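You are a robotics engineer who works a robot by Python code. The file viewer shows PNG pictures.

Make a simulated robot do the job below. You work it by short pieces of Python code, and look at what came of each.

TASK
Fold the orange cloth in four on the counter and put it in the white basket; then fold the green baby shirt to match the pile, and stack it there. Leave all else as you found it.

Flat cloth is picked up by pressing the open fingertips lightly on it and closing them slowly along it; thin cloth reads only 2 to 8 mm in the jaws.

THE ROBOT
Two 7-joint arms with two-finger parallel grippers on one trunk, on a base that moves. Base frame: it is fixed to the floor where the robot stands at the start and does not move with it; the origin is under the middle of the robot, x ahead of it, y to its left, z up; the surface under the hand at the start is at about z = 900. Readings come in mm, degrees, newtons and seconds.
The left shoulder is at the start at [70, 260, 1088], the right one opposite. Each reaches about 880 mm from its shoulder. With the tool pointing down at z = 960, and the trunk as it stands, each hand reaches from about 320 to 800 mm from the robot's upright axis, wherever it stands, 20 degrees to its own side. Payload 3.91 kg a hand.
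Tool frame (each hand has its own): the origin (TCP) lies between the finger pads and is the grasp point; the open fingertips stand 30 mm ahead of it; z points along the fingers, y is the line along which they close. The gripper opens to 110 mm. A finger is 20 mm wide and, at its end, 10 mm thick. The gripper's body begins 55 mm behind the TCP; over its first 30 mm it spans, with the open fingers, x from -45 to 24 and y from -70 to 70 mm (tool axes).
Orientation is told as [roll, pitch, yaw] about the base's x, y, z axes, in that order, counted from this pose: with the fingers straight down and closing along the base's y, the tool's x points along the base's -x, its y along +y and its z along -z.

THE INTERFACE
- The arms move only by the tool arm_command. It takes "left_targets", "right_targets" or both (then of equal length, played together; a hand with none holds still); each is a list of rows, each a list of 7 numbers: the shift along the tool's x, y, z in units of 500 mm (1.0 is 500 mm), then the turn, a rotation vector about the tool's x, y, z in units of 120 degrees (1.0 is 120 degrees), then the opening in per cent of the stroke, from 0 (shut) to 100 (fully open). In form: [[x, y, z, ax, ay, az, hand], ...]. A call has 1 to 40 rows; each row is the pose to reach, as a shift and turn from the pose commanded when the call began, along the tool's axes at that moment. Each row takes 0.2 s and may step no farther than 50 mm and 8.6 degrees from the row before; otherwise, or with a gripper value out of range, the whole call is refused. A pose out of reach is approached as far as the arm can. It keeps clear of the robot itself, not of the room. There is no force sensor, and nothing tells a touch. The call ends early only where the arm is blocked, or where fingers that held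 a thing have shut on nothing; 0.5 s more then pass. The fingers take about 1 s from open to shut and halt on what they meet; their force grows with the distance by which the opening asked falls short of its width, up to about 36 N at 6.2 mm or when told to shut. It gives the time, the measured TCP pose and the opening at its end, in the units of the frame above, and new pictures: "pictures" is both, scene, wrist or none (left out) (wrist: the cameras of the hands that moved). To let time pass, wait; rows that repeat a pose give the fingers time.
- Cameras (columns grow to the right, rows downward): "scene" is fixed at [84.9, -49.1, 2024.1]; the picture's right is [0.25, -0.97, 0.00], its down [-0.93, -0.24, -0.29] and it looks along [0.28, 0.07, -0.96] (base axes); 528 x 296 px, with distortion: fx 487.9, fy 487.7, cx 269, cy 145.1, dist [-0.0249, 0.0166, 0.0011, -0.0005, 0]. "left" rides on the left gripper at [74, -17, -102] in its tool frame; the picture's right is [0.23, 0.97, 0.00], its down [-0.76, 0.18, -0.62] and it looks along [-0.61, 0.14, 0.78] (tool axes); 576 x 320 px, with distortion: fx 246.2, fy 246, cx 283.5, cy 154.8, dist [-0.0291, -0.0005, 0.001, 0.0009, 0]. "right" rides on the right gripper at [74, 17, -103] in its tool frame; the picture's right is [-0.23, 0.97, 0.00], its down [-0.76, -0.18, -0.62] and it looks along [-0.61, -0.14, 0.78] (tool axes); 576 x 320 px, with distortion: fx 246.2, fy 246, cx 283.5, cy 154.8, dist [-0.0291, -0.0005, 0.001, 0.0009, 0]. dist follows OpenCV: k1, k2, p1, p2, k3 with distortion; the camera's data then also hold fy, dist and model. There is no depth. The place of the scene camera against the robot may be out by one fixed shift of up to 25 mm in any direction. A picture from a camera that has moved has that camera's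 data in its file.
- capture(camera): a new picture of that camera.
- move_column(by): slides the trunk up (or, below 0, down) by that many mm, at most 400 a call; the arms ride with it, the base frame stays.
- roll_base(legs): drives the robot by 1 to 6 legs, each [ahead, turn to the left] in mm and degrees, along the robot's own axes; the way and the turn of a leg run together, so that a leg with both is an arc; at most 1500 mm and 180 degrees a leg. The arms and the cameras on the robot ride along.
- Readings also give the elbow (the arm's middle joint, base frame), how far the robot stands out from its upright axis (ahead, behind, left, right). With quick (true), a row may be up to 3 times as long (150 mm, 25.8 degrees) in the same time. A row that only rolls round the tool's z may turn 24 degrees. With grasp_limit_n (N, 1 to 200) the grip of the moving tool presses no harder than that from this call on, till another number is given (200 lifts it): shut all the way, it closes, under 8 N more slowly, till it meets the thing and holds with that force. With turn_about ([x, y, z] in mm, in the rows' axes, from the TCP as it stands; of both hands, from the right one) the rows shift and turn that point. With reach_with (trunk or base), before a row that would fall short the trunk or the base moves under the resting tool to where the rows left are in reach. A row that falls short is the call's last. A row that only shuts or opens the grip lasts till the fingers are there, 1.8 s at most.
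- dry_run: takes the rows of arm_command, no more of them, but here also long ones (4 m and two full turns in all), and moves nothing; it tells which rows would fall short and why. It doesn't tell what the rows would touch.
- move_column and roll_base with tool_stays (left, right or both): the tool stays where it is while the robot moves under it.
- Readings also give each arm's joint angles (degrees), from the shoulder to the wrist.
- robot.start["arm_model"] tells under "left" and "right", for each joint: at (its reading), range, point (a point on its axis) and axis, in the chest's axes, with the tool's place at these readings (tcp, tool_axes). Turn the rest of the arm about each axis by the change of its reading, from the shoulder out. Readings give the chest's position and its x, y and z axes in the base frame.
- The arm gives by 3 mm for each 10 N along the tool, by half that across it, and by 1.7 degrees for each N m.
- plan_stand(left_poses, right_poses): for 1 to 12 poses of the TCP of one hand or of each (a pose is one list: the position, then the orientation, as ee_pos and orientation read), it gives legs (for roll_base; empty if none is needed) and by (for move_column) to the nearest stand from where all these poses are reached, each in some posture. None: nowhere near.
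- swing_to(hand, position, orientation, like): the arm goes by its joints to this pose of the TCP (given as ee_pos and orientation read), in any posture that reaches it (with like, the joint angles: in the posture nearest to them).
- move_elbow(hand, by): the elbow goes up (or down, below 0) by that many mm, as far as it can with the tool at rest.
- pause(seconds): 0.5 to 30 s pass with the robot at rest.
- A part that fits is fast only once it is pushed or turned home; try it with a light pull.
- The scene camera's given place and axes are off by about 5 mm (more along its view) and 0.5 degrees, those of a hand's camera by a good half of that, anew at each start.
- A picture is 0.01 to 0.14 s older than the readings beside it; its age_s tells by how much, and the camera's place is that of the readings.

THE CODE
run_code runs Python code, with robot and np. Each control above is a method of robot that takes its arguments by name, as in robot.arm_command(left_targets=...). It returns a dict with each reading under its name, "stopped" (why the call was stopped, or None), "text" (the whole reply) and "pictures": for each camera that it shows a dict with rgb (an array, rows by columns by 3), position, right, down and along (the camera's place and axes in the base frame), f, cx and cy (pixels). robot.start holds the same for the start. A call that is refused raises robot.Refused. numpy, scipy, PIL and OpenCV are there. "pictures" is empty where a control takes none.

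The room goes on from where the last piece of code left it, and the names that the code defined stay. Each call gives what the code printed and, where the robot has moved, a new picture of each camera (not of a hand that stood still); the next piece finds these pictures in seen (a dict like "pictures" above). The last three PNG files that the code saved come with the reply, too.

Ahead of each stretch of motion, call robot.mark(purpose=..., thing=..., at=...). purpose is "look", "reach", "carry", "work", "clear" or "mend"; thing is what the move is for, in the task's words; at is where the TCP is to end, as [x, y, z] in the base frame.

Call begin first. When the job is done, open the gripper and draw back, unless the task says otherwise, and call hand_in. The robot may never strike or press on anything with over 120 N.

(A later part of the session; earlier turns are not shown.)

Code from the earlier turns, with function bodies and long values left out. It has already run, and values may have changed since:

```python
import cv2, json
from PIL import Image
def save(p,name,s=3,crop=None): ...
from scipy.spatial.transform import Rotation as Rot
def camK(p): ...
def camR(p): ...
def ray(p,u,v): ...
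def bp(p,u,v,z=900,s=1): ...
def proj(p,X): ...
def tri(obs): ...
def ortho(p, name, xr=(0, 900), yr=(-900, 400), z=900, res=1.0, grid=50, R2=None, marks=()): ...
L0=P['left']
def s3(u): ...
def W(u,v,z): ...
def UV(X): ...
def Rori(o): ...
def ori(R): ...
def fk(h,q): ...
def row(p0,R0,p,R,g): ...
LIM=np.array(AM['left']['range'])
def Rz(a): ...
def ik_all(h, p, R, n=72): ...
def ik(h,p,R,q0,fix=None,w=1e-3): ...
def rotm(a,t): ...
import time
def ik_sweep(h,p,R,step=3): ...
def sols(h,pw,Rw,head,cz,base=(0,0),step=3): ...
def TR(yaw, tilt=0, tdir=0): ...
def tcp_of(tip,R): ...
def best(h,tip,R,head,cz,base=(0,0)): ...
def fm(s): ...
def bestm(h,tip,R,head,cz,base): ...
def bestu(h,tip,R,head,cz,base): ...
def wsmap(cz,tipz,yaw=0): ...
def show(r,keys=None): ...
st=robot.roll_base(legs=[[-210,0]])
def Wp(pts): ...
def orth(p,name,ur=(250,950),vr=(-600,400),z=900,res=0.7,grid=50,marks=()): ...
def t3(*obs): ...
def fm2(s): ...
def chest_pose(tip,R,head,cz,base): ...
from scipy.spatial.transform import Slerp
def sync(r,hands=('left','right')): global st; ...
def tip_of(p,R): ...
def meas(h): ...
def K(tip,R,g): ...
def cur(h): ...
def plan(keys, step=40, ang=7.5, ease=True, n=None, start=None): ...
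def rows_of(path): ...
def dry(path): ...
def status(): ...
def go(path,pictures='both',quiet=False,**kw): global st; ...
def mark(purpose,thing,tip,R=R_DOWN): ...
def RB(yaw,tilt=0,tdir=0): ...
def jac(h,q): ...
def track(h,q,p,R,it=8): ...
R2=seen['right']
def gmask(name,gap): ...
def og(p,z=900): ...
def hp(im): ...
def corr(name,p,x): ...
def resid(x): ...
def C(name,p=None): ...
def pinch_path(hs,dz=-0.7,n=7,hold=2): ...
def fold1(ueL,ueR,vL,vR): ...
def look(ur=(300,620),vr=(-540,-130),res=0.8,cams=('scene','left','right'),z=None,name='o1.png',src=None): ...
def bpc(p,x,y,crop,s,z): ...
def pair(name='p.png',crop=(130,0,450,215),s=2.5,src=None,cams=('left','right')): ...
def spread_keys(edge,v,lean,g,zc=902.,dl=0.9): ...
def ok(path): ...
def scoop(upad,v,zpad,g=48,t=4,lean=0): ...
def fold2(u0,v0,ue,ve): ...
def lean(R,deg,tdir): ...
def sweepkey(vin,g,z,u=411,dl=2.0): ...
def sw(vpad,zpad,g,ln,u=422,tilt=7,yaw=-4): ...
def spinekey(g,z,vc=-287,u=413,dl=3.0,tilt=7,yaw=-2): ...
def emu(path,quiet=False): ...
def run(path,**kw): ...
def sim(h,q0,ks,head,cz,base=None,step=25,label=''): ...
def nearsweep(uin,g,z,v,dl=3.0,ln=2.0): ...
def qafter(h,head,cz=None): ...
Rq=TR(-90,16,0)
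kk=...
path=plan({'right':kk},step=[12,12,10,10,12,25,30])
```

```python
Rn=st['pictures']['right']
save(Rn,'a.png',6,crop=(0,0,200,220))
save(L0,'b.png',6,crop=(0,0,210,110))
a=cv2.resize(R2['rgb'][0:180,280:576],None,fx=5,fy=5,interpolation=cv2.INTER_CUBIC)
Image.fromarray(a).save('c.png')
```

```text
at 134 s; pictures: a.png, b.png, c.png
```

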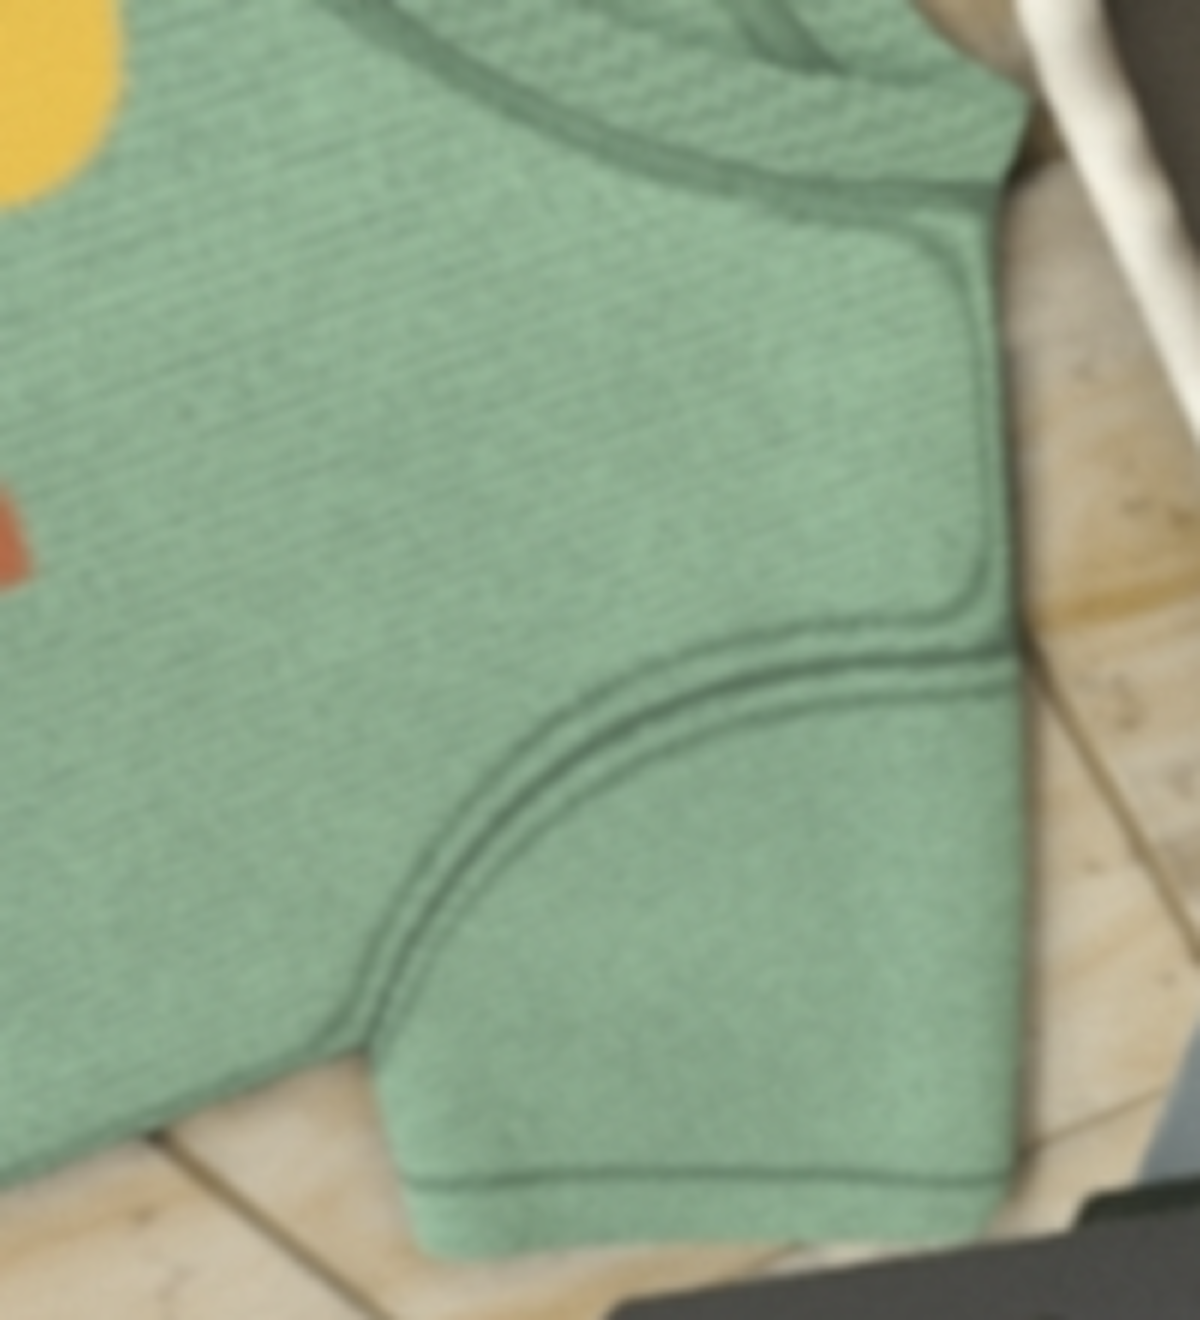

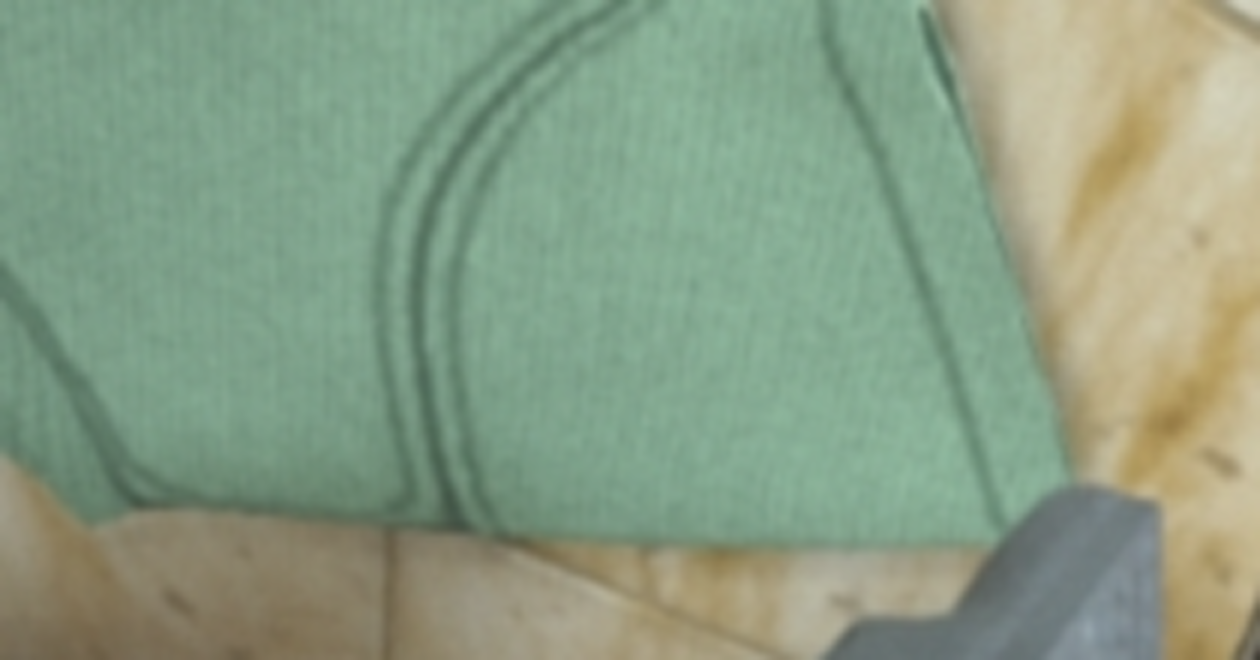

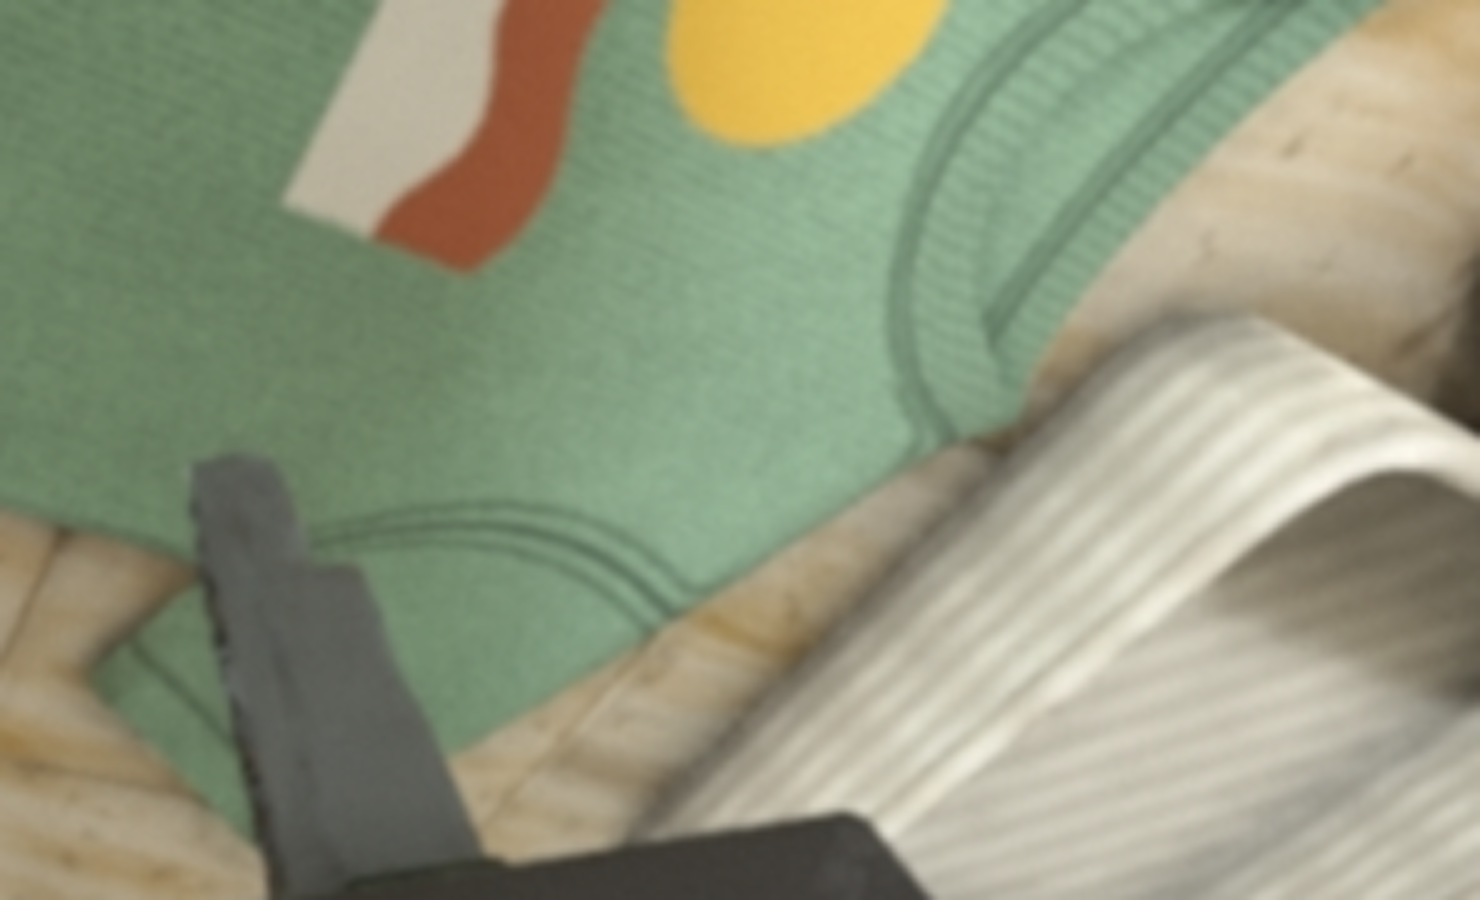

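```python
BASE=np.array(st['chest position'][:2]);CZ=1429
def SF(O,th):
    t=np.radians(th);A=np.array([np.cos(t),np.sin(t)]);B=np.array([-np.sin(t),np.cos(t)])
    return lambda a,b,z:(*(np.array(O)+a*A+b*B),z)
def okq(q):
    f=np.interp(q[0],[20,55],[-10,-17])
    cam=not(q[5]<-101 and abs(q[6])<45)
    return q[1]>=f and abs(q[2])<100 and -40<q[0]<100 and abs(q[4])<=62 and q[5]>=-112 and q[3]>=22 and abs(q[6])<165 and cam
def heads(h,tip,Rs,rng=range(-25,45,3)):
    out=[]
    for hd in rng:
        good=False
        for R in Rs:
            if any(okq(s['q']) and s['e'][1]>-445 and s['cnt']>25 for s in sols(h,tcp_of(tip,R),R,hd,CZ,BASE,step=6)): good=True;break
        if good: out.append(hd)
    return (min(out),max(out)) if out else None
t0=time.time()
for O,th in (((300,125),-12),((310,135),-20)):
    F=SF(O,th);print(O,th)
    V=lambda tl=(0,7):[TR(th+y,t,th) for y in (0,180) for t in tl]
    for nm,h,ab in (('Rgrip sleeve','left',(95,-199,902)),('Rgrip sleeve c','left',(95,-175,902)),('Rgrip hem','right',(333,-116,902)),('Rgrip hem c','right',(333,-92,902)),('Rrel sleeve','left',(95,25,912)),('Rrel hem','right',(333,-52,912)),('Rpush hem','right',(333,-20,912)),
                    ('Lgrip sleeve','left',(95,199,902)),('Lgrip hem','right',(333,116,902)),('Lrel sleeve','left',(95,-25,915)),('Lrel hem','right',(333,52,912))):
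        print('  ',nm,np.round(F(*ab)),heads(h,F(*ab),V() if 'grip' in nm else V((0,8,16))))
print(time.time()-t0)
```

```text
(300, 125) -12
   Rgrip sleeve [352. -89. 902.] (-25, 5)
   Rgrip sleeve c [357. -66. 902.] (-25, 5)
   Rgrip hem [602. -58. 902.] (-13, 44)
   Rgrip hem c [607. -34. 902.] (-10, 44)
   Rrel sleeve [398. 130. 912.] (-25, 38)
   Rrel hem [615.   5. 912.] (-7, 44)
   Rpush hem [622.  36. 912.] (-4, 44)
   Lgrip sleeve [434. 300. 902.] (-25, 29)
   Lgrip hem [650. 169. 902.] (23, 44)
   Lrel sleeve [388.  81. 915.] (-25, 17)
   Lrel hem [637. 107. 912.] (5, 44)
(310, 135) -20
   Rgrip sleeve [331. -84. 902.] (-25, 8)
   Rgrip sleeve c [339. -62. 902.] (-25, 11)
   Rgrip hem [583. -88. 902.] (-16, 44)
   Rgrip hem c [591. -65. 902.] (-13, 44)
   Rrel sleeve [408. 126. 912.] (-25, 35)
   Rrel hem [605. -28. 912.] (-10, 44)
   Rpush hem [616.   2. 912.] (-7, 44)
   Lgrip sleeve [467. 290. 902.] (-25, 26)
   Lgrip hem [663. 130. 902.] (17, 44)
   Lrel sleeve [391.  79. 915.] (-25, 35)
   Lrel hem [641.  70. 912.] (2, 44)
6.960373640060425
at 134 s; pictures: none, as the robot has not moved
```

```python
import inspect, time
status()
p=robot.capture(camera='scene')
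print(p.keys())
```

```text
t 133.7 stopped None base [-32.3, -111.7, 26.4] cz 1429.6
  left tip [158.6 355.4 962.4] cmd [158.4 355.7 962.3] ori [10.7, -10.4, -49.4] gap 39.9 q [   2    3  -10  118   30 -107  -92] elbow [-109.  163. 1053.]
  right tip [ 715.1  -11.  1005. ] cmd [ 715.  -10. 1005.] ori [21.8, -0.1, -107.1] gap 38.9 q [ 23  16  -2  92   6 -99 127] elbow [ 422. -213. 1106.]
dict_keys(['stopped', 'text', 'taken', 'pictures'])
at 134 s; pictures: none, as the robot has not moved
```

```python
print(LIM)
ps=p['pictures']['scene']
save(ps,'s.png',2.5)
o=orth(C('scene',ps),None,(200,950),(-450,450),902,1.0)
Image.fromarray(o).save('o.png')
```

```text
[[ -66.  170.]
 [ -23.  147.]
 [-147.  147.]
 [   2.  144.]
 [ -84.   84.]
 [-115.  115.]
 [-172.  172.]]
at 134 s; pictures: s.png, o.png
```

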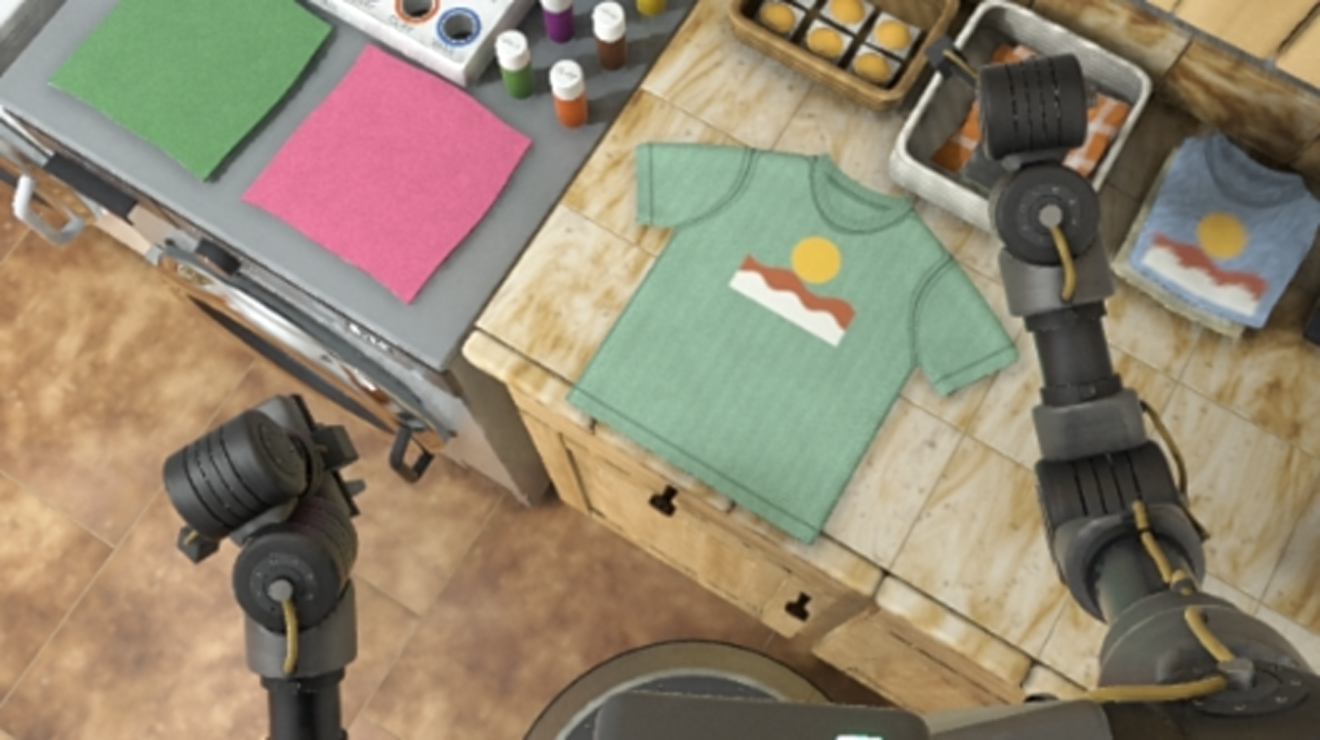

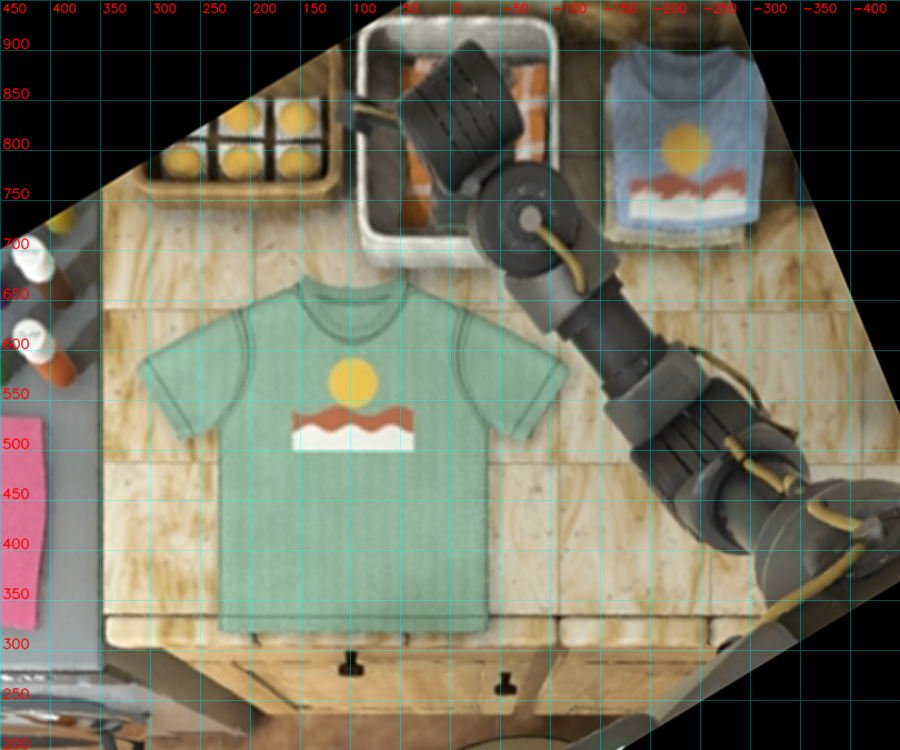

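```python
print({k:v for k,v in st.items() if k not in('pictures','text')})
print(BASE,CZ)
def dv(a): return np.array([np.cos(np.radians(a)),np.sin(np.radians(a))])
def swk(E,al,yaw,g,z,inn=42,dl=2.0,side=0,sd=0):
    # sweep key: edge point E, outward normal al (deg), gap g, inner finger inn inside the edge
    ang=min(4.5,np.degrees(dl/(g+10)));c=np.array(E)+dv(al)*(g/2-inn)
    R=TR(yaw,side,sd)
    return K((c[0],c[1],z),lean(R,ang,al+180),g/1.1)
def feas(h,k,hd,cz,base=None):
    base=BASE if base is None else base
    S=[s for s in sols(h,tcp_of(k[0],k[1]),k[1],hd,cz,base,step=6) if okq(s['q']) and s['e'][1]>-445 and s['cnt']>25]
    return S
for cz in (1429,1380,1330):
    for h,E,al,yaw,sd in (('right',(641,-13),-29,61,61),('left',(641,207),29,-61,-61)):
        for side in (0,5):
            k=swk(E,al,yaw,56,901,side=side,sd=sd)
            hs=[hd for hd in range(-25,40,2) if feas(h,k,hd,cz)]
            print(cz,h,side,(min(hs),max(hs)) if hs else None)
```

```text
{'stopped': None, 'time': 133.7, 'left_ee_pos': [247.9, 293.9, 991.4], 'left_orientation': [10.7, -10.4, -49.4], 'left_finger_gap': 39.9, 'left_joint angles': [2.0, 3.4, -10.0, 118.0, 30.1, -107.4, -92.4], 'left_elbow': [-57.0, 188.0, 1053.0], 'right_ee_pos': [670.0, -216.3, 1032.9], 'right_orientation': [21.8, -0.1, -107.1], 'right_finger_gap': 38.9, 'right_joint angles': [22.9, 15.6, -2.5, 92.5, 5.6, -99.1, 126.6], 'right_elbow': [341.0, -327.0, 1106.0], "right joints allow a turn about the tool's z of": [90.0, -160.0], 'trunk travel left (down, up)': [-939.0, 1.0], 'robot x, y, heading': [-32.3, -111.7, 26.4], 'stands out': [640.0, 280.0, 340.0, 450.0], 'chest position': [-34.9, -111.0, 1429.6], 'chest axes': [[0.8954, 0.4453, -0.0001], [-0.4453, 0.8954, 0.0001], [0.0001, -0.0001, 1.0]]}
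[ -34.9 -111. ] 1429
1429 right 0 (-3, 39)
1429 right 5 (-5, 39)
1429 left 0 (-25, -7)
1429 left 5 (-25, -7)
1380 right 0 (-7, 25)
1380 right 5 (-9, 39)
1380 left 0 (-25, -3)
1380 left 5 (-25, -1)
1330 right 0 (-7, 9)
1330 right 5 (-9, 13)
1330 left 0 (-21, 1)
1330 left 5 (-23, 3)
at 134 s; pictures: none, as the robot has not moved
```

```python
def qturn(h,q,h0,z0,h1,z1,base=None):
    base=BASE if base is None else base
    t,Rq,_,_=fk(h,q);c=np.array([base[0],base[1],z0]);p=Rz(h0)@t+c;R=Rz(h0)@Rq
    for s in np.linspace(0,1,15):
        Rb=Rz(h0+(h1-h0)*s);c[2]=z0+(z1-z0)*s;q=track(h,q,Rb.T@(p-c),Rb.T@R)
    t,Rq,_,_=fk(h,q);err=np.linalg.norm(Rb@t+c-p)
    if err>2: print('  turn err',h,err.round())
    return q
def tipq(h,q,head,cz):
    t,Rq,_,_=fk(h,q);Rb=Rz(head);return tip_of(Rb@t+np.array([BASE[0],BASE[1],cz]),Rb@Rq)
def Rhang(h,tilt,th=0,inw=25,camout=True):
    # jaws across the cloth plane, fingers lean inward by inw within that plane, the whole tilted forward by tilt
    s=1 if h=='right' else -1
    R=TR(90*s+th,inw,90*s+th)
    return lean(R,tilt,th)
qL0=np.array(st['left_joint angles']);qR0=np.array(st['right_joint angles'])
for hd,cz in ((-5,1380),(-4,1350)):
    print('---',hd,cz,'ride-along tips',tipq('left',qL0,hd,cz).round(),tipq('right',qR0,hd,cz).round())
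    kR=swk((641,-13),-29,61,56,901,side=4,sd=61);kL=swk((641,207),29,-61,56,901,side=4,sd=-61)
    up=lambda k,d:K(k[0]+np.array([0,0,d]),k[1],k[2])
    qR=sim('right',qR0,[K((640,-60,1000),TR(0,12,0),51),up(kR,40),kR],hd,cz,label='approach')
    qL=sim('left',qL0,[up(kL,40),kL],hd,cz,label='approach')
    for tilt in (40,55):
        q1=sim('right',qR,[K((606,7,960),Rhang('right',10,0,10),0),K((630,-10,1205),Rhang('right',tilt,-10),0)],hd,cz,label=f'lift {tilt}')
        q2=sim('left',qL,[K((606,187,960),Rhang('left',10,0,10),0),K((660,167,1205),Rhang('left',tilt,-10),0)],hd,cz,label=f'lift {tilt}')
```

```text
--- -5 1380 ride-along tips [381. 202. 913.] [ 665. -400.  956.]
approach right head -5 cz 1380: err 0.0 elbow v -415 cab 98 cnt 81 J2min -16 J4min 33 J5 -50..5 J6min -106 J7 12..126 end [ 51. -12. -13.  33. -43. -81.  12.]
approach left head -5 cz 1380: err 0.0 elbow v 164 cab 148 cnt 105 J2min -8 J4min 36 J5 21..30 J6min -109 J7 -92..-87 end [ 51.  -8.   0.  36.  21. -87. -87.]
lift 40 right head -5 cz 1380: err 22.9 elbow v -212 cab 56 cnt 142 J2min -23 J4min 37 J5 -84..-46 J6min -107 J7 -21..12 end [  40.  -23.   -0.  105.  -55. -106.  -21.]
lift 40 left head -5 cz 1380: err 0.0 elbow v 98 cab 5 cnt 131 J2min -21 J4min 42 J5 8..21 J6min -114 J7 -138..-90 end [  57.  -21.   32.   84.   10. -114. -138.]
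lift 55 right head -5 cz 1380: err 0.0 elbow v -212 cab 84 cnt 133 J2min -17 J4min 37 J5 -84..-46 J6min -101 J7 9..14 end [  41.  -14.  -12.  107.  -84. -100.   14.]
lift 55 left head -5 cz 1380: err 35.1 elbow v 77 cab 61 cnt 127 J2min -23 J4min 42 J5 7..28 J6min -109 J7 -166..-90 end [  55.  -23.   36.   91.   28. -109. -166.]
--- -4 1350 ride-along tips [375. 209. 883.] [ 670. -389.  926.]
approach right head -4 cz 1350: err 0.0 elbow v -410 cab 98 cnt 51 J2min -18 J4min 43 J5 -49..5 J6min -112 J7 11..125 end [ 49. -13.  -5.  43. -46. -91.  11.]
approach left head -4 cz 1350: err 0.0 elbow v 165 cab 148 cnt 83 J2min -9 J4min 40 J5 21..30 J6min -111 J7 -91..-87 end [ 51.  -9.  -2.  40.  21. -92. -87.]
lift 40 right head -4 cz 1350: err 26.6 elbow v -200 cab 57 cnt 112 J2min -23 J4min 46 J5 -75..-45 J6min -110 J7 -28..11 end [  42.  -23.   -2.  107.  -45. -110.  -28.]
lift 40 left head -4 cz 1350: err 2.4 elbow v 105 cab 5 cnt 110 J2min -21 J4min 45 J5 10..21 J6min -115 J7 -137..-89 end [  60.  -21.   30.   83.   11. -115. -137.]
lift 55 right head -4 cz 1350: err 3.1 elbow v -200 cab 98 cnt 110 J2min -23 J4min 46 J5 -83..-48 J6min -107 J7 -1..11 end [  41.  -21.   -2.  109.  -83. -105.    2.]
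lift 55 left head -4 cz 1350: err 29.7 elbow v 83 cab 60 cnt 106 J2min -23 J4min 45 J5 9..29 J6min -111 J7 -162..-89 end [  57.  -23.   33.   91.   29. -111. -162.]
at 134 s; pictures: none, as the robot has not moved
```

```python
def margins(h,q,head,cz,base=None):
    base=BASE if base is None else base
    c=np.array([base[0],base[1],cz]);Rb=Rz(head);t,Rq,pts,_=fk(h,q)
    e,w5,w6=[UV(Rb@pts[i]+c) for i in (3,4,5)]
    cab=min(min(np.hypot(max(0,uu-x[0]),max(0,zz-x[2])) for uu,zz in ((635,1368),(595,1405),(560,1450),(520,1496)))-r for x,r in ((e,75),(w5,60),(w6,60)))
    cnt=min(np.hypot(max(0,300-x[0]),max(0,x[2]-900))-r for x,r in ((e,75),(w5,60)))
    f=np.interp(q[0],[20,55],[-10,-17])
    return dict(J2=q[1]-f,J3=120-abs(q[2]),J4=min(q[3]-15,142-q[3]),J5=80-abs(q[4]),J6=q[5]+115,cam=max(q[5]+102,(abs(q[6])-45)/2),J7=170-abs(q[6]),cab=(cab-25)/4,cnt=(cnt-25)/4,wall=(min(e[1]+445,min(w5[1],w6[1])+468))/4)
def simm(h,q0,ks,head,cz,nper=5,base=None):
    base=BASE if base is None else base
    c=np.array([base[0],base[1],cz]);Rb=Rz(head);q=np.array(q0,float)
    t,Rq,_,_=fk(h,q);k0=K(tip_of(Rb@t+c,Rb@Rq),Rb@Rq,0);worst={}
    for k1 in ks:
        sl=Slerp([0,1],Rot.from_matrix([k0[1],k1[1]]))
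        for s in np.arange(1,nper+1)/nper:
            R=sl(s).as_matrix();tip=k0[0]+(k1[0]-k0[0])*s
            p=Rb.T@(tcp_of(tip,R)-c);q=track(h,q,p,Rb.T@R,it=4);t,Rq,_,_=fk(h,q)
            m=margins(h,q,head,cz,base);m['err']=15-np.linalg.norm(t-p)*3
            for a,b in m.items(): worst[a]=min(worst.get(a,1e9),b)
        k0=k1
    return q,worst
def wmin(*ws):
    o={}
    for w in ws:
        for a,b in w.items(): o[a]=min(o.get(a,1e9),b)
    return o
def show(w): return ' '.join(f'{a}:{b:.0f}' for a,b in sorted(w.items(),key=lambda x:x[1])[:4])
t0=time.time()
S=SF((305,128),-15)
for h,s in (('right',-1),('left',1)):
    tip=S(68,90*s,904);print(h,np.round(tip))
    for hd in (5,15,25,35):
        res=[]
        for tilt in (15,30,45):
            for td in (-30,0,30,60):
                for yaw in ((61,) if h=='right' else (-61,119)):
                    R=TR(yaw-15,tilt,td)
                    best=max([(min(margins(h,x['q'],hd,1429).values()),x['q']) for x in sols(h,tcp_of(tip,R),R,hd,1429,BASE,step=8)],key=lambda x:x[0],default=(-99,None))
                    if best[0]>0: res.append((tilt,td,yaw,round(best[0])))
        print(' ',hd,res)
print(time.time()-t0)
```

```text
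right [347.  23. 904.]
  5 [(15, -30, 61, 3), (15, 0, 61, 6), (15, 30, 61, 7), (15, 60, 61, 12), (30, -30, 61, 0), (30, 0, 61, 10), (30, 30, 61, 24), (30, 60, 61, 26), (45, 0, 61, 5), (45, 30, 61, 14), (45, 60, 61, 14)]
  15 [(15, -30, 61, 1), (15, 0, 61, 8), (15, 30, 61, 8), (15, 60, 61, 9), (30, 0, 61, 7), (30, 30, 61, 22), (30, 60, 61, 26), (45, 0, 61, 0), (45, 30, 61, 14), (45, 60, 61, 16)]
  25 [(15, -30, 61, 0), (15, 0, 61, 7), (15, 30, 61, 8), (15, 60, 61, 9), (30, 0, 61, 4), (30, 30, 61, 19), (30, 60, 61, 20), (45, 30, 61, 9), (45, 60, 61, 15)]
  35 [(15, 0, 61, 7), (15, 30, 61, 8), (15, 60, 61, 11), (30, 0, 61, 1), (30, 30, 61, 16), (30, 60, 61, 16), (45, 30, 61, 6), (45, 60, 61, 10)]
left [394. 197. 904.]
  5 [(15, -30, -61, 22), (15, -30, 119, 19), (15, 0, -61, 20), (15, 0, 119, 15), (15, 30, -61, 18), (15, 30, 119, 17), (15, 60, -61, 15), (15, 60, 119, 15), (30, -30, -61, 36), (30, -30, 119, 18), (30, 0, -61, 37), (30, 0, 119, 22), (30, 30, -61, 23), (30, 30, 119, 28), (30, 60, -61, 14), (30, 60, 119, 16), (45, -30, -61, 32), (45, -30, 119, 13), (45, 0, -61, 31), (45, 0, 119, 30), (45, 30, -61, 17), (45, 30, 119, 16), (45, 60, -61, 3), (45, 60, 119, 12)]
  15 [(15, -30, -61, 19), (15, -30, 119, 23), (15, 0, -61, 20), (15, 0, 119, 16), (15, 30, -61, 13), (15, 30, 119, 12), (15, 60, -61, 11), (15, 60, 119, 11), (30, -30, -61, 37), (30, -30, 119, 15), (30, 0, -61, 37), (30, 0, 119, 20), (30, 30, -61, 27), (30, 30, 119, 25), (30, 60, -61, 18), (30, 60, 119, 20), (45, -30, -61, 33), (45, -30, 119, 16), (45, 0, -61, 32), (45, 0, 119, 29), (45, 30, -61, 24), (45, 30, 119, 24), (45, 60, -61, 8), (45, 60, 119, 17)]
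  25 [(15, -30, -61, 19), (15, -30, 119, 21), (15, 0, -61, 19), (15, 0, 119, 18), (15, 30, -61, 14), (15, 30, 119, 14), (15, 60, -61, 7), (15, 60, 119, 6), (30, -30, -61, 30), (30, -30, 119, 15), (30, 0, -61, 29), (30, 0, 119, 15), (30, 30, -61, 21), (30, 30, 119, 20), (30, 60, -61, 11), (30, 60, 119, 11), (45, -30, -61, 34), (45, -30, 119, 15), (45, 0, -61, 33), (45, 0, 119, 25), (45, 30, -61, 23), (45, 30, 119, 23), (45, 60, -61, 11), (45, 60, 119, 13)]
  35 [(15, -30, -61, 8), (15, -30, 119, 7), (15, 0, -61, 8), (15, 0, 119, 7), (15, 30, -61, 4), (15, 30, 119, 4), (30, -30, -61, 19), (30, -30, 119, 12), (30, 0, -61, 19), (30, 0, 119, 12), (30, 30, -61, 11), (30, 30, 119, 10), (30, 60, -61, 2), (30, 60, 119, 2), (45, -30, -61, 25), (45, -30, 119, 13), (45, 0, -61, 24), (45, 0, 119, 20), (45, 30, -61, 16), (45, 30, 119, 16), (45, 60, -61, 3), (45, 60, 119, 3)]
1.2677645683288574
at 134 s; pictures: none, as the robot has not moved
```

```python
from scipy.optimize import minimize
def flipkeys(h,x,O=(305,128),th=-15):
    s=1 if h=='left' else -1;y0=-61*s;S=SF(O,th)
    g=np.array([604,97+90*s,901.]);e=np.array(S(68,90*s,905));top=np.array(S(350,90*s,1200))
    R=lambda i:TR(y0+x[3*i+2],x[3*i],x[3*i+1])
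    return [K(g*0.55+top*0.45,R(0),0),K(top,R(1),0),K(top*.5+e*.5,R(2),0),K(e,R(3),0)]
def optflip(h,q0,hd,cz,x0):
    def f(x):
        q,w=simm(h,q0,flipkeys(h,x),hd,cz,nper=3)
        v=np.array(list(w.values()))
        return np.sum(np.exp(-np.clip(v,-30,99)/4))*10+np.sum(((x-x0)/30)**2)
    r=minimize(f,x0,method='Powell',options=dict(maxfev=500,xtol=1,ftol=1e-2))
    q,w=simm(h,q0,flipkeys(h,r.x),hd,cz);return r.x,q,w
t0=time.time()
hd,cz=-5,1385
kR=swk((641,-13),-29,61,56,901,side=4,sd=61);kL=swk((641,207),29,-61,56,901,side=4,sd=-61)
qR,w=simm('right',qR0,[K((640,-60,1000),TR(0,12,0),51),up(kR,40),kR],hd,cz,10);print(qR.round(),show(w))
qL,w=simm('left',qL0,[up(kL,40),kL],hd,cz,10);print(qL.round(),show(w))
for h,q,k in (('right',qR,kR),('left',qL,kL)):
    print(h,[ (x['q'].round().astype(int).tolist(),round(min(margins(h,x['q'],hd,cz).values()))) for x in sols(h,tcp_of(k[0],k[1]),k[1],hd,cz,BASE,step=15) if min(margins(h,x['q'],hd,cz).values())>0])
x,q,w=optflip('right',qR,hd,cz,np.array([28,35,-5, 48,35,-15, 45,35,-15, 42,40,-15.]));print(x.round(),q.round(),show(w),time.time()-t0)
x,q,w=optflip('left',qL,hd,cz,np.array([28,-25,-5, 48,-25,-15, 45,-30,-15, 42,-40,-15.]));print(x.round(),q.round(),show(w),time.time()-t0)
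```

```text
[ 52. -12. -14.  32. -43. -80.  11.] cam:-0 J2:1 J6:9 wall:10
[ 51.  -8.   1.  35.  20. -86. -87.] J6:5 J2:8 err:15 J4:20
right [([47, -14, -11, 41, -26, -86, -6], 1), ([51, -12, -13, 34, -40, -81, 9], 4), ([59, -11, -23, 21, -53, -68, 24], 6)]
left [([53, -10, 2, 31, 30, -83, -96], 7), ([50, -8, 0, 36, 14, -87, -81], 9), ([50, -6, 1, 38, -3, -88, -66], 10), ([51, -4, 1, 35, -20, -86, -51], 13), ([55, -1, -2, 27, -35, -81, -36], 12)]
[ 51.  23.  -2.  65.  18. -16.  47.  40. -16.  37.  30. -15.] [ 36.   8. -93. 109. -18. -91.  80.] J2:5 cnt:10 cam:11 wall:14 7.481970548629761
[ 36. -34.  -7.  55. -22. -18.  43. -34. -10.  34. -37. -12.] [   9.  -23.   30.  114.   32. -105. -147.] err:-141 J2:-13 J6:6 cab:11 8.549306154251099
at 134 s; pictures: none, as the robot has not moved
```

```python
t0=time.time()
for q in ([50,-6,1,38,-3,-88,-66],[51,-4,1,35,-20,-86,-51],[55,-1,-2,27,-35,-81,-36]):
    x,q2,w=optflip('left',np.array(q,float),hd,cz,np.array([35,-10,-5, 55,-10,-15, 45,-20,-15, 40,-30,-15.]));print(q,x.round(),q2.round(),show(w),round(time.time()-t0))
print([ (x['q'].round().astype(int).tolist(),x['e'].round().tolist()) for x in sols('left',tcp_of(kL[0],kL[1]),kL[1],hd,cz,BASE,step=12)])
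print([ (x['q'].round().astype(int).tolist(),x['e'].round().tolist()) for x in sols('right',tcp_of(kR[0],kR[1]),kR[1],hd,cz,BASE,step=12)])
print(robot.start['arm_model']['left'])
```

```text
[50, -6, 1, 38, -3, -88, -66] [ 45. -20. -10.  66. -11. -17.  39. -20. -16.  36. -32. -14.] [  11.  -23.   39.  117.   23. -102. -150.] err:-305 J2:-13 cam:11 J6:12 1
[51, -4, 1, 35, -20, -86, -51] [ 38.  -9.  -6.  61.  -7. -59.  43. -20. -12.  40. -34. -13.] [  15.  -23.   46.  116.   27. -105. -158.] err:-510 J2:-13 J5:6 J6:10 2
[55, -1, -2, 27, -35, -81, -36] [ 27.  10.  -4.  55. -12. -12.  44. -21. -14.  39. -32. -17.] [  14.  -23.   45.  117.   28. -104. -162.] err:-637 J2:-13 J5:4 cam:5 3
[([54, -10, 3, 29, 32, -82, -99], [340.0, 156.0, 1192.0]), ([51, -8, 1, 35, 20, -86, -87], [329.0, 164.0, 1175.0]), ([50, -7, 0, 37, 7, -87, -75], [323.0, 173.0, 1167.0]), ([50, -5, 1, 37, -6, -87, -63], [322.0, 183.0, 1166.0]), ([51, -4, 1, 35, -20, -86, -51], [325.0, 194.0, 1172.0]), ([54, -2, -1, 29, -32, -82, -39], [333.0, 208.0, 1187.0])]
[([48, -22, -9, 36, 36, -83, -63], [364.0, -156.0, 1173.0]), ([45, -20, -12, 41, 24, -86, -51], [361.0, -169.0, 1158.0]), ([44, -18, -12, 44, 11, -88, -39], [362.0, -180.0, 1150.0]), ([44, -16, -11, 44, -2, -88, -27], [366.0, -189.0, 1147.0]), ([45, -15, -11, 43, -16, -87, -15], [373.0, -196.0, 1150.0]), ([47, -14, -11, 39, -29, -85, -3], [385.0, -202.0, 1159.0]), ([51, -12, -13, 34, -40, -81, 9], [401.0, -207.0, 1176.0]), ([56, -11, -20, 24, -50, -72, 21], [421.0, -207.0, 1206.0]), ([78, -16, -141, 28, -47, 33, 105], [434.0, -163.0, 1288.0])]
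{'at': [133.34, 15.4, -131.48, 77.15, -74.14, 46.24, 142.66], 'range': [[-66.0, 170.0], [-23.0, 147.0], [-147.0, 147.0], [2.0, 144.0], [-84.0, 84.0], [-115.0, 115.0], [-172.0, 172.0]], 'point': [[69.8, 187.8, 0.1], [69.8, 260.2, 0.1], [149.4, 290.3, 75.2], [353.7, 338.3, 239.8], [542.5, 201.6, 218.2], [587.0, 235.5, 164.6], [587.0, 235.5, 109.6]], 'axis': [[0.0, -1.0, 0.0], [-0.6864, 0.0, 0.7272], [-0.7011, -0.2655, -0.6618], [0.3864, 0.6386, -0.6655], [-0.5503, -0.4195, -0.722], [-0.6064, 0.7951, 0.0002], [0.0004, 0.0, 1.0]], 'slides': [False, False, False, False, False, False, False], 'tcp': [587.0, 235.5, -25.4], 'tool_axes': [[-1.0, 0.0002, 0.0004], [0.0002, 1.0, 0.0], [-0.0004, 0.0, -1.0]]}
at 134 s; pictures: none, as the robot has not moved
```

```python
def trace(h,q0,ks,head,cz,nper=3):
    q=np.array(q0,float)
    for k in ks:
        q,w=simm(h,q,[k],head,cz,nper*3)
        c=np.array([BASE[0],BASE[1],cz]);e=UV(Rz(head)@fk(h,q)[2][3]+c)
        print('  ',h,np.round(k[0]),q.round(),'elbow',e.round(),show(w))
    return q
for x in ([36,-34,-7,55,-22,-18,43,-34,-10,34,-37,-12],[30,0,0,50,0,-15,40,0,-15,35,0,-15],[30,10,0,50,15,-15,40,10,-15,35,0,-15],[30,10,0,55,10,10,40,10,10,35,-10,10]):
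    print(x);trace('left',qL,flipkeys('left',np.array(x,float)),hd,cz)
```

```text
[36, -34, -7, 55, -22, -18, 43, -34, -10, 34, -37, -12]
   left [ 632.  159. 1036.] [  37.  -20.   18.   86.   20.  -97. -107.] elbow [ 273.   84. 1116.] J2:-7 err:15 J6:18 cam:23
   left [ 666.  124. 1200.] [  43.  -23.   16.  100.   20.  -94. -117.] elbow [ 296.   69. 1146.] err:-123 J2:-9 cab:11 J6:18
   left [ 530.  161. 1052.] [  25.  -23.   20.  112.   25. -109. -121.] elbow [ 213.   54. 1078.] J2:-12 err:-4 J6:6 cab:15
   left [394. 197. 905.] [   9.  -23.   30.  114.   32. -105. -146.] elbow [ 119.   38. 1039.] err:-24 J2:-13 J6:6 J7:24
[30, 0, 0, 50, 0, -15, 40, 0, -15, 35, 0, -15]
   left [ 632.  159. 1036.] [ 34.  -6. -17.  88.  33. -93. -86.] elbow [ 253.  155. 1090.] J2:6 err:15 cam:21 J6:21
   left [ 666.  124. 1200.] [ 42.  -5. -24. 100.  29. -92. -90.] elbow [ 289.  166. 1125.] J2:8 cab:8 err:15 cam:21
   left [ 530.  161. 1052.] [ 18.   4. -24. 118.  31. -95. -92.] elbow [ 153.  199. 1035.] J2:10 cab:12 err:15 J6:20
   left [394. 197. 905.] [  -3.  -23.   23.  122.   19.  -79. -142.] elbow [  53.   21. 1031.] err:-196 J2:-13 J4:20 J6:22
[30, 10, 0, 50, 15, -15, 40, 10, -15, 35, 0, -15]
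   left [ 632.  159. 1036.] [ 36.  -2. -27.  87.  36. -94. -81.] elbow [ 257.  179. 1095.] J2:7 err:15 cam:18 J6:21
   left [ 666.  124. 1200.] [ 52.   6. -47.  97.  33. -97. -75.] elbow [ 312.  234. 1166.] cab:7 J2:13 cam:15 err:15
   left [ 530.  161. 1052.] [ 28.  18. -46. 117.  39. -96. -77.] elbow [ 180.  284. 1071.] cab:11 cam:15 err:15 J6:16
   left [394. 197. 905.] [  -2.  -23.   22.  122.   22.  -79. -145.] elbow [  55.   21. 1031.] err:-198 J2:-13 cam:17 J4:20
[30, 10, 0, 55, 10, 10, 40, 10, 10, 35, -10, 10]
   left [ 632.  159. 1036.] [ 36.  -2. -27.  87.  36. -94. -81.] elbow [ 257.  179. 1095.] J2:7 err:15 cam:18 J6:21
   left [ 666.  124. 1200.] [ 48.   6. -47. 100.  46. -90. -61.] elbow [ 300.  229. 1148.] cam:11 cab:12 J2:12 err:15
   left [ 530.  161. 1052.] [ 32.  20. -53. 117.  51. -97. -57.] elbow [ 194.  299. 1085.] cam:6 err:15 cab:16 J6:18
   left [394. 197. 905.] [   5.  -23.   20.  119.   64.  -87. -154.] elbow [ 100.   30. 1037.] err:-113 J2:-13 cam:8 J5:16
at 134 s; pictures: none, as the robot has not moved
```

```python
ks=flipkeys('left',np.array([30,0,0,50,0,-15,40,0,-15,35,0,-15.]))
q,_=simm('left',qL,ks[:3],hd,cz,9)
a,b=ks[2],ks[3];sl=Slerp([0,1],Rot.from_matrix([a[1],b[1]]))
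for s in np.linspace(.1,1,10):
    q,w=simm('left',q,[K(a[0]+(b[0]-a[0])*s,sl(s).as_matrix(),0)],hd,cz,3);t,Rq,J=jac('left',q)
    print(round(s,1),q.round(),show(w),np.linalg.svd(J)[1].round())
k=ks[3]
print([ (x['q'].round().astype(int).tolist(),x['e'].round().tolist()) for x in sols('left',tcp_of(k[0],k[1]),k[1],hd,cz,BASE,step=12)])
print(k[1].round(2),a[1].round(2))
```

```text
0.1 [ 15.   4. -23. 119.  31. -93. -94.] J2:14 err:15 J6:21 J4:23 [828. 681. 504. 229. 174.  52.]
0.2 [ 12.   4. -22. 120.  32. -92. -96.] J2:14 err:15 J4:22 J6:22 [827. 679. 505. 231. 171.  47.]
0.3 [  9.   3. -20. 121.  32. -90. -98.] J2:13 err:15 J4:21 J6:24 [826. 677. 506. 233. 169.  43.]
0.4 [   6.    2.  -18.  121.   33.  -89. -102.] J2:12 err:15 J4:21 J6:25 [826. 676. 507. 234. 167.  38.]
0.5 [   3.   -1.  -15.  122.   33.  -87. -107.] J2:9 err:15 J4:20 J6:27 [825. 677. 508. 236. 165.  34.]
0.6 [   0.   -4.  -11.  122.   33.  -85. -112.] J2:6 err:15 J4:20 J6:29 [825. 680. 507. 236. 162.  30.]
0.7 [  -3.  -10.   -5.  122.   32.  -83. -120.] J2:0 err:15 J4:20 cnt:30 [825. 686. 506. 236. 160.  26.]
0.8 [  -4.  -17.    3.  122.   29.  -81. -128.] J2:-7 err:15 J4:20 cnt:29 [829. 698. 502. 233. 157.  23.]
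0.9 [  -4.  -23.   14.  122.   23.  -79. -136.] err:-50 J2:-13 J4:20 cnt:28 [838. 715. 494. 231. 156.  21.]
1.0 [  -3.  -23.   24.  122.   14.  -79. -138.] err:-189 J2:-13 J4:20 cnt:27 [845. 724. 489. 234. 156.  20.]
[([-6, -19, 26, 121, -43, -77, -75], [25.0, 42.0, 1022.0]), ([-6, -14, 23, 120, -50, -76, -63], [17.0, 72.0, 1014.0]), ([-7, -8, 18, 120, -55, -75, -51], [7.0, 109.0, 1008.0]), ([-7, 0, 11, 120, -56, -73, -39], [-2.0, 156.0, 1006.0]), ([-6, 10, 2, 120, -55, -71, -27], [-7.0, 214.0, 1011.0]), ([-3, 20, -10, 120, -52, -69, -15], [-2.0, 280.0, 1028.0]), ([3, 32, -25, 120, -46, -67, -3], [17.0, 347.0, 1059.0]), ([14, 42, -45, 121, -38, -65, 9], [56.0, 406.0, 1106.0]), ([34, 49, -74, 121, -29, -63, 21], [112.0, 446.0, 1165.0]), ([57, 48, -107, 121, -19, -62, 33], [181.0, 456.0, 1229.0]), ([76, 39, -135, 121, -8, -61, 45], [253.0, 431.0, 1289.0])]
[[ 0.1  0.8  0.6]
 [ 1.  -0.  -0.2]
 [-0.1  0.6 -0.8]] [[ 0.1  0.8  0.6]
 [ 1.   0.  -0.2]
 [-0.2  0.6 -0.8]]
at 134 s; pictures: none, as the robot has not moved
```

```python
def cost(w):
    v=np.array(list(w.values()));return np.sum(np.logaddexp(0,(8-v)/3)**1.5)*3
def simflip(h,q0,x,hd,cz,hd2=None,cz2=None,nper=4,**kw):
    ks=flipkeys(h,x,**kw)
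    q,w1=simm(h,q0,ks[:2],hd,cz,nper)
    if hd2 is not None: q=qturn2(h,q,hd,cz,hd2,cz2)
    q,w2=simm(h,q,ks[2:],hd if hd2 is None else hd2,cz if hd2 is None else cz2,nper)
    return q,wmin(w1,w2)
def qturn2(h,q,h0,z0,h1,z1):
    t,Rq,_,_=fk(h,q);c=np.array([BASE[0],BASE[1],z0]);p=Rz(h0)@t+c;R=Rz(h0)@Rq
    for s in np.linspace(.2,1,5):
        Rb=Rz(h0+(h1-h0)*s);c[2]=z0+(z1-z0)*s;q=track(h,q,Rb.T@(p-c),Rb.T@R,it=3)
    return q
def es(f,x0,sig,n=24,gens=14,seed=0):
    rng=np.random.default_rng(seed);m=np.array(x0,float);s=np.array(sig,float)*np.ones(len(m));best=(f(m),m.copy())
    for g in range(gens):
        X=m+s*rng.standard_normal((n,len(m)));F=np.array([f(x) for x in X]);i=np.argsort(F)[:n//4]
        if F[i[0]]<best[0]: best=(F[i[0]],X[i[0]].copy())
        s=.6*s+.4*np.sqrt(((X[i]-m)**2).mean(0));m=X[i].mean(0)
    if f(m)<best[0]: best=(f(m),m)
    return best
t0=time.time()
x0=np.array([30,-15,-5, 52,-20,-15, 45,-30,-15, 42,-40,-15.])
for q in (qL,[51,-4,1,35,-20,-86,-51]):
    f=lambda x:cost(simflip('left',np.array(q,float),x,hd,cz,nper=3)[1])+np.sum(((x-x0)/25)**2)
    b=es(f,x0,15,n=20,gens=10);q2,w=simflip('left',np.array(q,float),b[1],hd,cz,nper=8)
    print(np.round(q),round(b[0]),b[1].round(),q2.round(),show(w),round(time.time()-t0))
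```

```text
[ 51.  -8.   1.  35.  20. -86. -87.] 10 [ 21.  -7. -11.  56.   6. -22.  31.  -4.  -8.  20.  -8. -23.] [   0.    2.  -11.  117.   35.  -98. -118.] J2:7 J6:9 cab:13 err:15 3
[ 51  -4   1  35 -20 -86 -51] 22 [ 58.  -1. -27.  68.  21. -17.  29.   3.  -9.  12. -39. -26.] [  11.   12.  -25.  109.   59. -114. -130.] J6:1 cam:8 J2:10 err:15 6
at 134 s; pictures: none, as the robot has not moved
```

```python
def flipkeys(h,x,O=(305,128),th=-15):
    s=1 if h=='left' else -1;y0=119 if h=='left' else 61;S=SF(O,th)
    g=np.array([607,97+86*s,901.]);e=np.array(S(65,86*s,905));top=np.array(S(350,86*s,1205))
    R=lambda i:TR(y0+x[3*i+2],x[3*i],x[3*i+1])
    return [K(g*0.55+top*0.45,R(0),0),K(top,R(1),0),K(top*.5+e*.5,R(2),0),K(e,R(3),0)]
t0=time.time()
kR=swk((644,-8),-29,61,56,901,side=4,sd=61);kL=swk((644,202),29,119,56,901,side=4,sd=-61)
RES={}
for hd,cz in ((-5,1385),):
    qR,w=simm('right',qR0,[K((650,-130,1000),TR(-40,20,10),51),K((630,-50,975),TR(20,12,30),51),up(kR,40),kR],hd,cz,6);print(qR.round(),show(w))
    qL,w=simm('left',qL0,[K((480,200,975),TR(40,20,0),51),up(kL,40),kL],hd,cz,10);print(qL.round(),show(w))
    for h,q,x0 in (('left',qL,[25,-15,-20, 52,-20,-48, 38,-30,-62, 25,-40,-73.]),('right',qR,[30,25,8, 55,15,18, 42,20,32, 30,25,43.])):
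        x0=np.array(x0)
        f=lambda x:cost(simflip(h,q,x,hd,cz,nper=3)[1])+np.sum(((x-x0)/np.tile([20,25,12],4))**2)
        b=es(f,x0,np.tile([12,15,8],4),n=32,gens=16);q2,w=simflip(h,q,b[1],hd,cz,nper=8);RES[h]=b[1]
        print(h,round(b[0]),b[1].round(),q2.round(),show(w),round(time.time()-t0));trace(h,q,flipkeys(h,b[1]),hd,cz)
```

```text
[ 53. -13. -15.  29. -40. -78.   9.] J2:-0 cam:1 wall:11 J6:13
[ 58. -11.   7.  21.  37. -77.  76.] cam:-7 J2:5 J6:5 J4:6
left 45 [ 30. -18. -22.  55.   3. -44.  45.  -5. -62.  29.  -5. -72.] [ -2.  -4. -11. 119.  64. -89. -20.] J2:2 cam:6 cab:12 J5:13 8
   left [ 633.  155. 1038.] [ 39. -11. -10.  81.  64. -96.  37.] elbow [ 282.  128. 1118.] J2:2 cam:6 err:15 J5:15
   left [ 665.  120. 1205.] [ 45.  -3. -37.  99.  64. -88.  38.] elbow [ 299.  177. 1137.] J2:4 cam:6 cab:12 J5:14
   left [ 528.  157. 1055.] [ 18.  -0. -25. 119.  61. -90.  11.] elbow [ 155.  169. 1033.] J2:10 cam:11 err:15 J5:16
   left [390. 194. 905.] [ -2.  -5. -10. 119.  62. -88. -19.] elbow [  36.  119. 1008.] J2:5 cam:11 err:15 J5:18
right 5 [53. 23.  8. 67. 18. 12. 54. 33. 31. 36. 39. 47.] [ 35.   9. -86. 110. -37. -85.  33.] J2:5 cam:12 wall:13 err:15 15
   right [ 613.  -14. 1038.] [ 48.  18. -69. 103. -22. -75.  39.] elbow [ 416. -387. 1148.] J2:5 wall:14 err:15 cam:18
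   right [ 621.  -46. 1205.] [ 51.  18. -55. 119. -28. -90.  28.] elbow [ 432. -388. 1169.] cam:12 wall:13 err:15 J4:23
   right [ 483.   -9. 1055.] [ 42.  18. -71. 123. -33. -86.  32.] elbow [ 389. -393. 1119.] cam:12 wall:13 err:15 J4:18
   right [346.  28. 905.] [ 35.   9. -86. 110. -37. -85.  32.] elbow [ 341. -337. 1076.] wall:14 err:15 cam:15 cnt:19
at 134 s; pictures: none, as the robot has not moved
```

```python
Y0={'left':-61,'right':61}
def flipkeys(h,x,O=(305,128),th=-15):
    s=1 if h=='left' else -1;y0=Y0[h];S=SF(O,th)
    g=np.array([607,97+86*s,901.]);e=np.array(S(65,86*s,905));top=np.array(S(350,86*s,1205))
    R=lambda i:TR(y0+x[3*i+2],x[3*i],x[3*i+1])
    return [K(g*0.55+top*0.45,R(0),0),K(top,R(1),0),K(top*.5+e*.5,R(2),0),K(e,R(3),0)]
t0=time.time()
kL=swk((644,202),29,-61,56,901,side=4,sd=-61)
for hd,cz in ((-5,1385),(-5,1370)):
    qL,w=simm('left',qL0,[K((480,205,975),TR(-60,18,0),51),up(kL,40),kL],hd,cz,10);print(qL.round(),show(w))
    x0=np.array([25,-10,-18, 52,-10,-40, 38,-20,-52, 25,-25,-66.])
    f=lambda x:cost(simflip('left',qL,x,hd,cz,nper=3)[1])+np.sum(((x-x0)/np.tile([20,25,12],4))**2)
    b=es(f,x0,np.tile([12,15,8],4),n=32,gens=16);q2,w=simflip('left',qL,b[1],hd,cz,nper=8);RES['left',cz]=b[1]
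    print(round(b[0]),b[1].round(),q2.round(),show(w),round(time.time()-t0));trace('left',qL,flipkeys('left',b[1]),hd,cz)
status()
```

```text
[ 52.  -8.   1.  33.  18. -85. -85.] J6:6 J2:8 err:15 cam:18
6 [ 20.   1. -19.  62.   5. -37.  35.  -3. -52.  17.  -1. -62.] [  -1.   -1.   -5.  117.    7.  -99. -138.] J2:6 J6:13 cab:14 err:15 8
   left [ 633.  155. 1038.] [  40.   -6.  -16.   81.   20. -102.  -94.] elbow [ 281.  161. 1116.] J2:7 J6:13 cab:15 err:15
   left [ 665.  120. 1205.] [ 41.   6. -37. 105.  19. -81. -89.] elbow [ 269.  229. 1115.] J2:9 cab:14 J6:15 err:15
   left [ 528.  157. 1055.] [  18.   -4.  -11.  117.    9. -101. -121.] elbow [ 164.  152. 1037.] J2:6 J6:14 err:15 cab:21
   left [390. 194. 905.] [  -1.   -1.   -5.  117.    7.  -99. -138.] elbow [  38.  146. 1006.] J2:6 J6:13 err:15 J4:23
[ 51.  -8.  -1.  38.  19. -89. -85.] J6:4 J2:8 err:15 cam:17
5 [ 25.  -4. -17.  58.   3. -34.  38.  -0. -49.  18.  -9. -67.] [  -0.   -3.   -3.  119.   12. -103. -148.] J2:7 J6:12 cab:14 err:15 17
   left [ 633.  155. 1038.] [ 37.  -7. -14.  86.  20. -99. -94.] elbow [ 270.  155. 1090.] J2:7 err:15 J6:16 cab:19
   left [ 665.  120. 1205.] [ 41.  -1. -27. 105.  17. -87. -93.] elbow [ 279.  191. 1102.] J2:8 cab:14 err:15 J6:16
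   left [ 528.  157. 1055.] [  19.   -0.  -16.  119.   11. -100. -116.] elbow [ 162.  174. 1022.] J2:10 err:15 J6:15 cab:18
   left [390. 194. 905.] [  -0.   -3.   -3.  119.   11. -103. -148.] elbow [ 48. 137. 992.] J2:7 J6:12 err:15 J4:21
t 133.7 stopped None base [-32.3, -111.7, 26.4] cz 1429.6
  left tip [158.6 355.4 962.4] cmd [158.4 355.7 962.3] ori [10.7, -10.4, -49.4] gap 39.9 q [   2    3  -10  118   30 -107  -92] elbow [-109.  163. 1053.]
  right tip [ 715.1  -11.  1005. ] cmd [ 715.  -10. 1005.] ori [21.8, -0.1, -107.1] gap 38.9 q [ 23  16  -2  92   6 -99 127] elbow [ 422. -213. 1106.]
at 134 s; pictures: none, as the robot has not moved
```

```python
hd,cz=-5,1378
for h1 in (15,5,-5):
    q=qafter('right',h1);print(h1,q.round(),show(margins('right',q,h1,1429)))
qR1=qafter('right',hd,cz);print(qR1.round(),show(margins('right',qR1,hd,cz)))
print('left rides to',tipq('left',qL0,hd,1429.6).round(),tipq('left',qL0,hd,cz).round())
qR,w=simm('right',qR1,[K((665,-10,1000),TR(-20,16,20),45),up(kR,45),kR],hd,cz,8);print(qR.round(),show(w))
```

```text
15 [ 33.   8. -15.  80.   3. -94. 129.] cab:19 J6:21 J2:21 cnt:33
5 [ 41.  -1. -23.  66.   2. -88. 130.] J2:14 cab:19 J6:27 J7:40
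-5 [ 49. -12. -28.  47.   1. -79. 131.] J2:4 cab:19 J4:32 J6:36
[ 50. -11. -27.  55.   0. -87. 130.] J2:5 cab:18 J6:28 J4:40
left rides to [381. 202. 962.] [381. 202. 911.]
[ 57. -12. -18.  24. -48. -73.  19.] J2:2 J4:9 cam:10 err:15
at 134 s; pictures: none, as the robot has not moved
```

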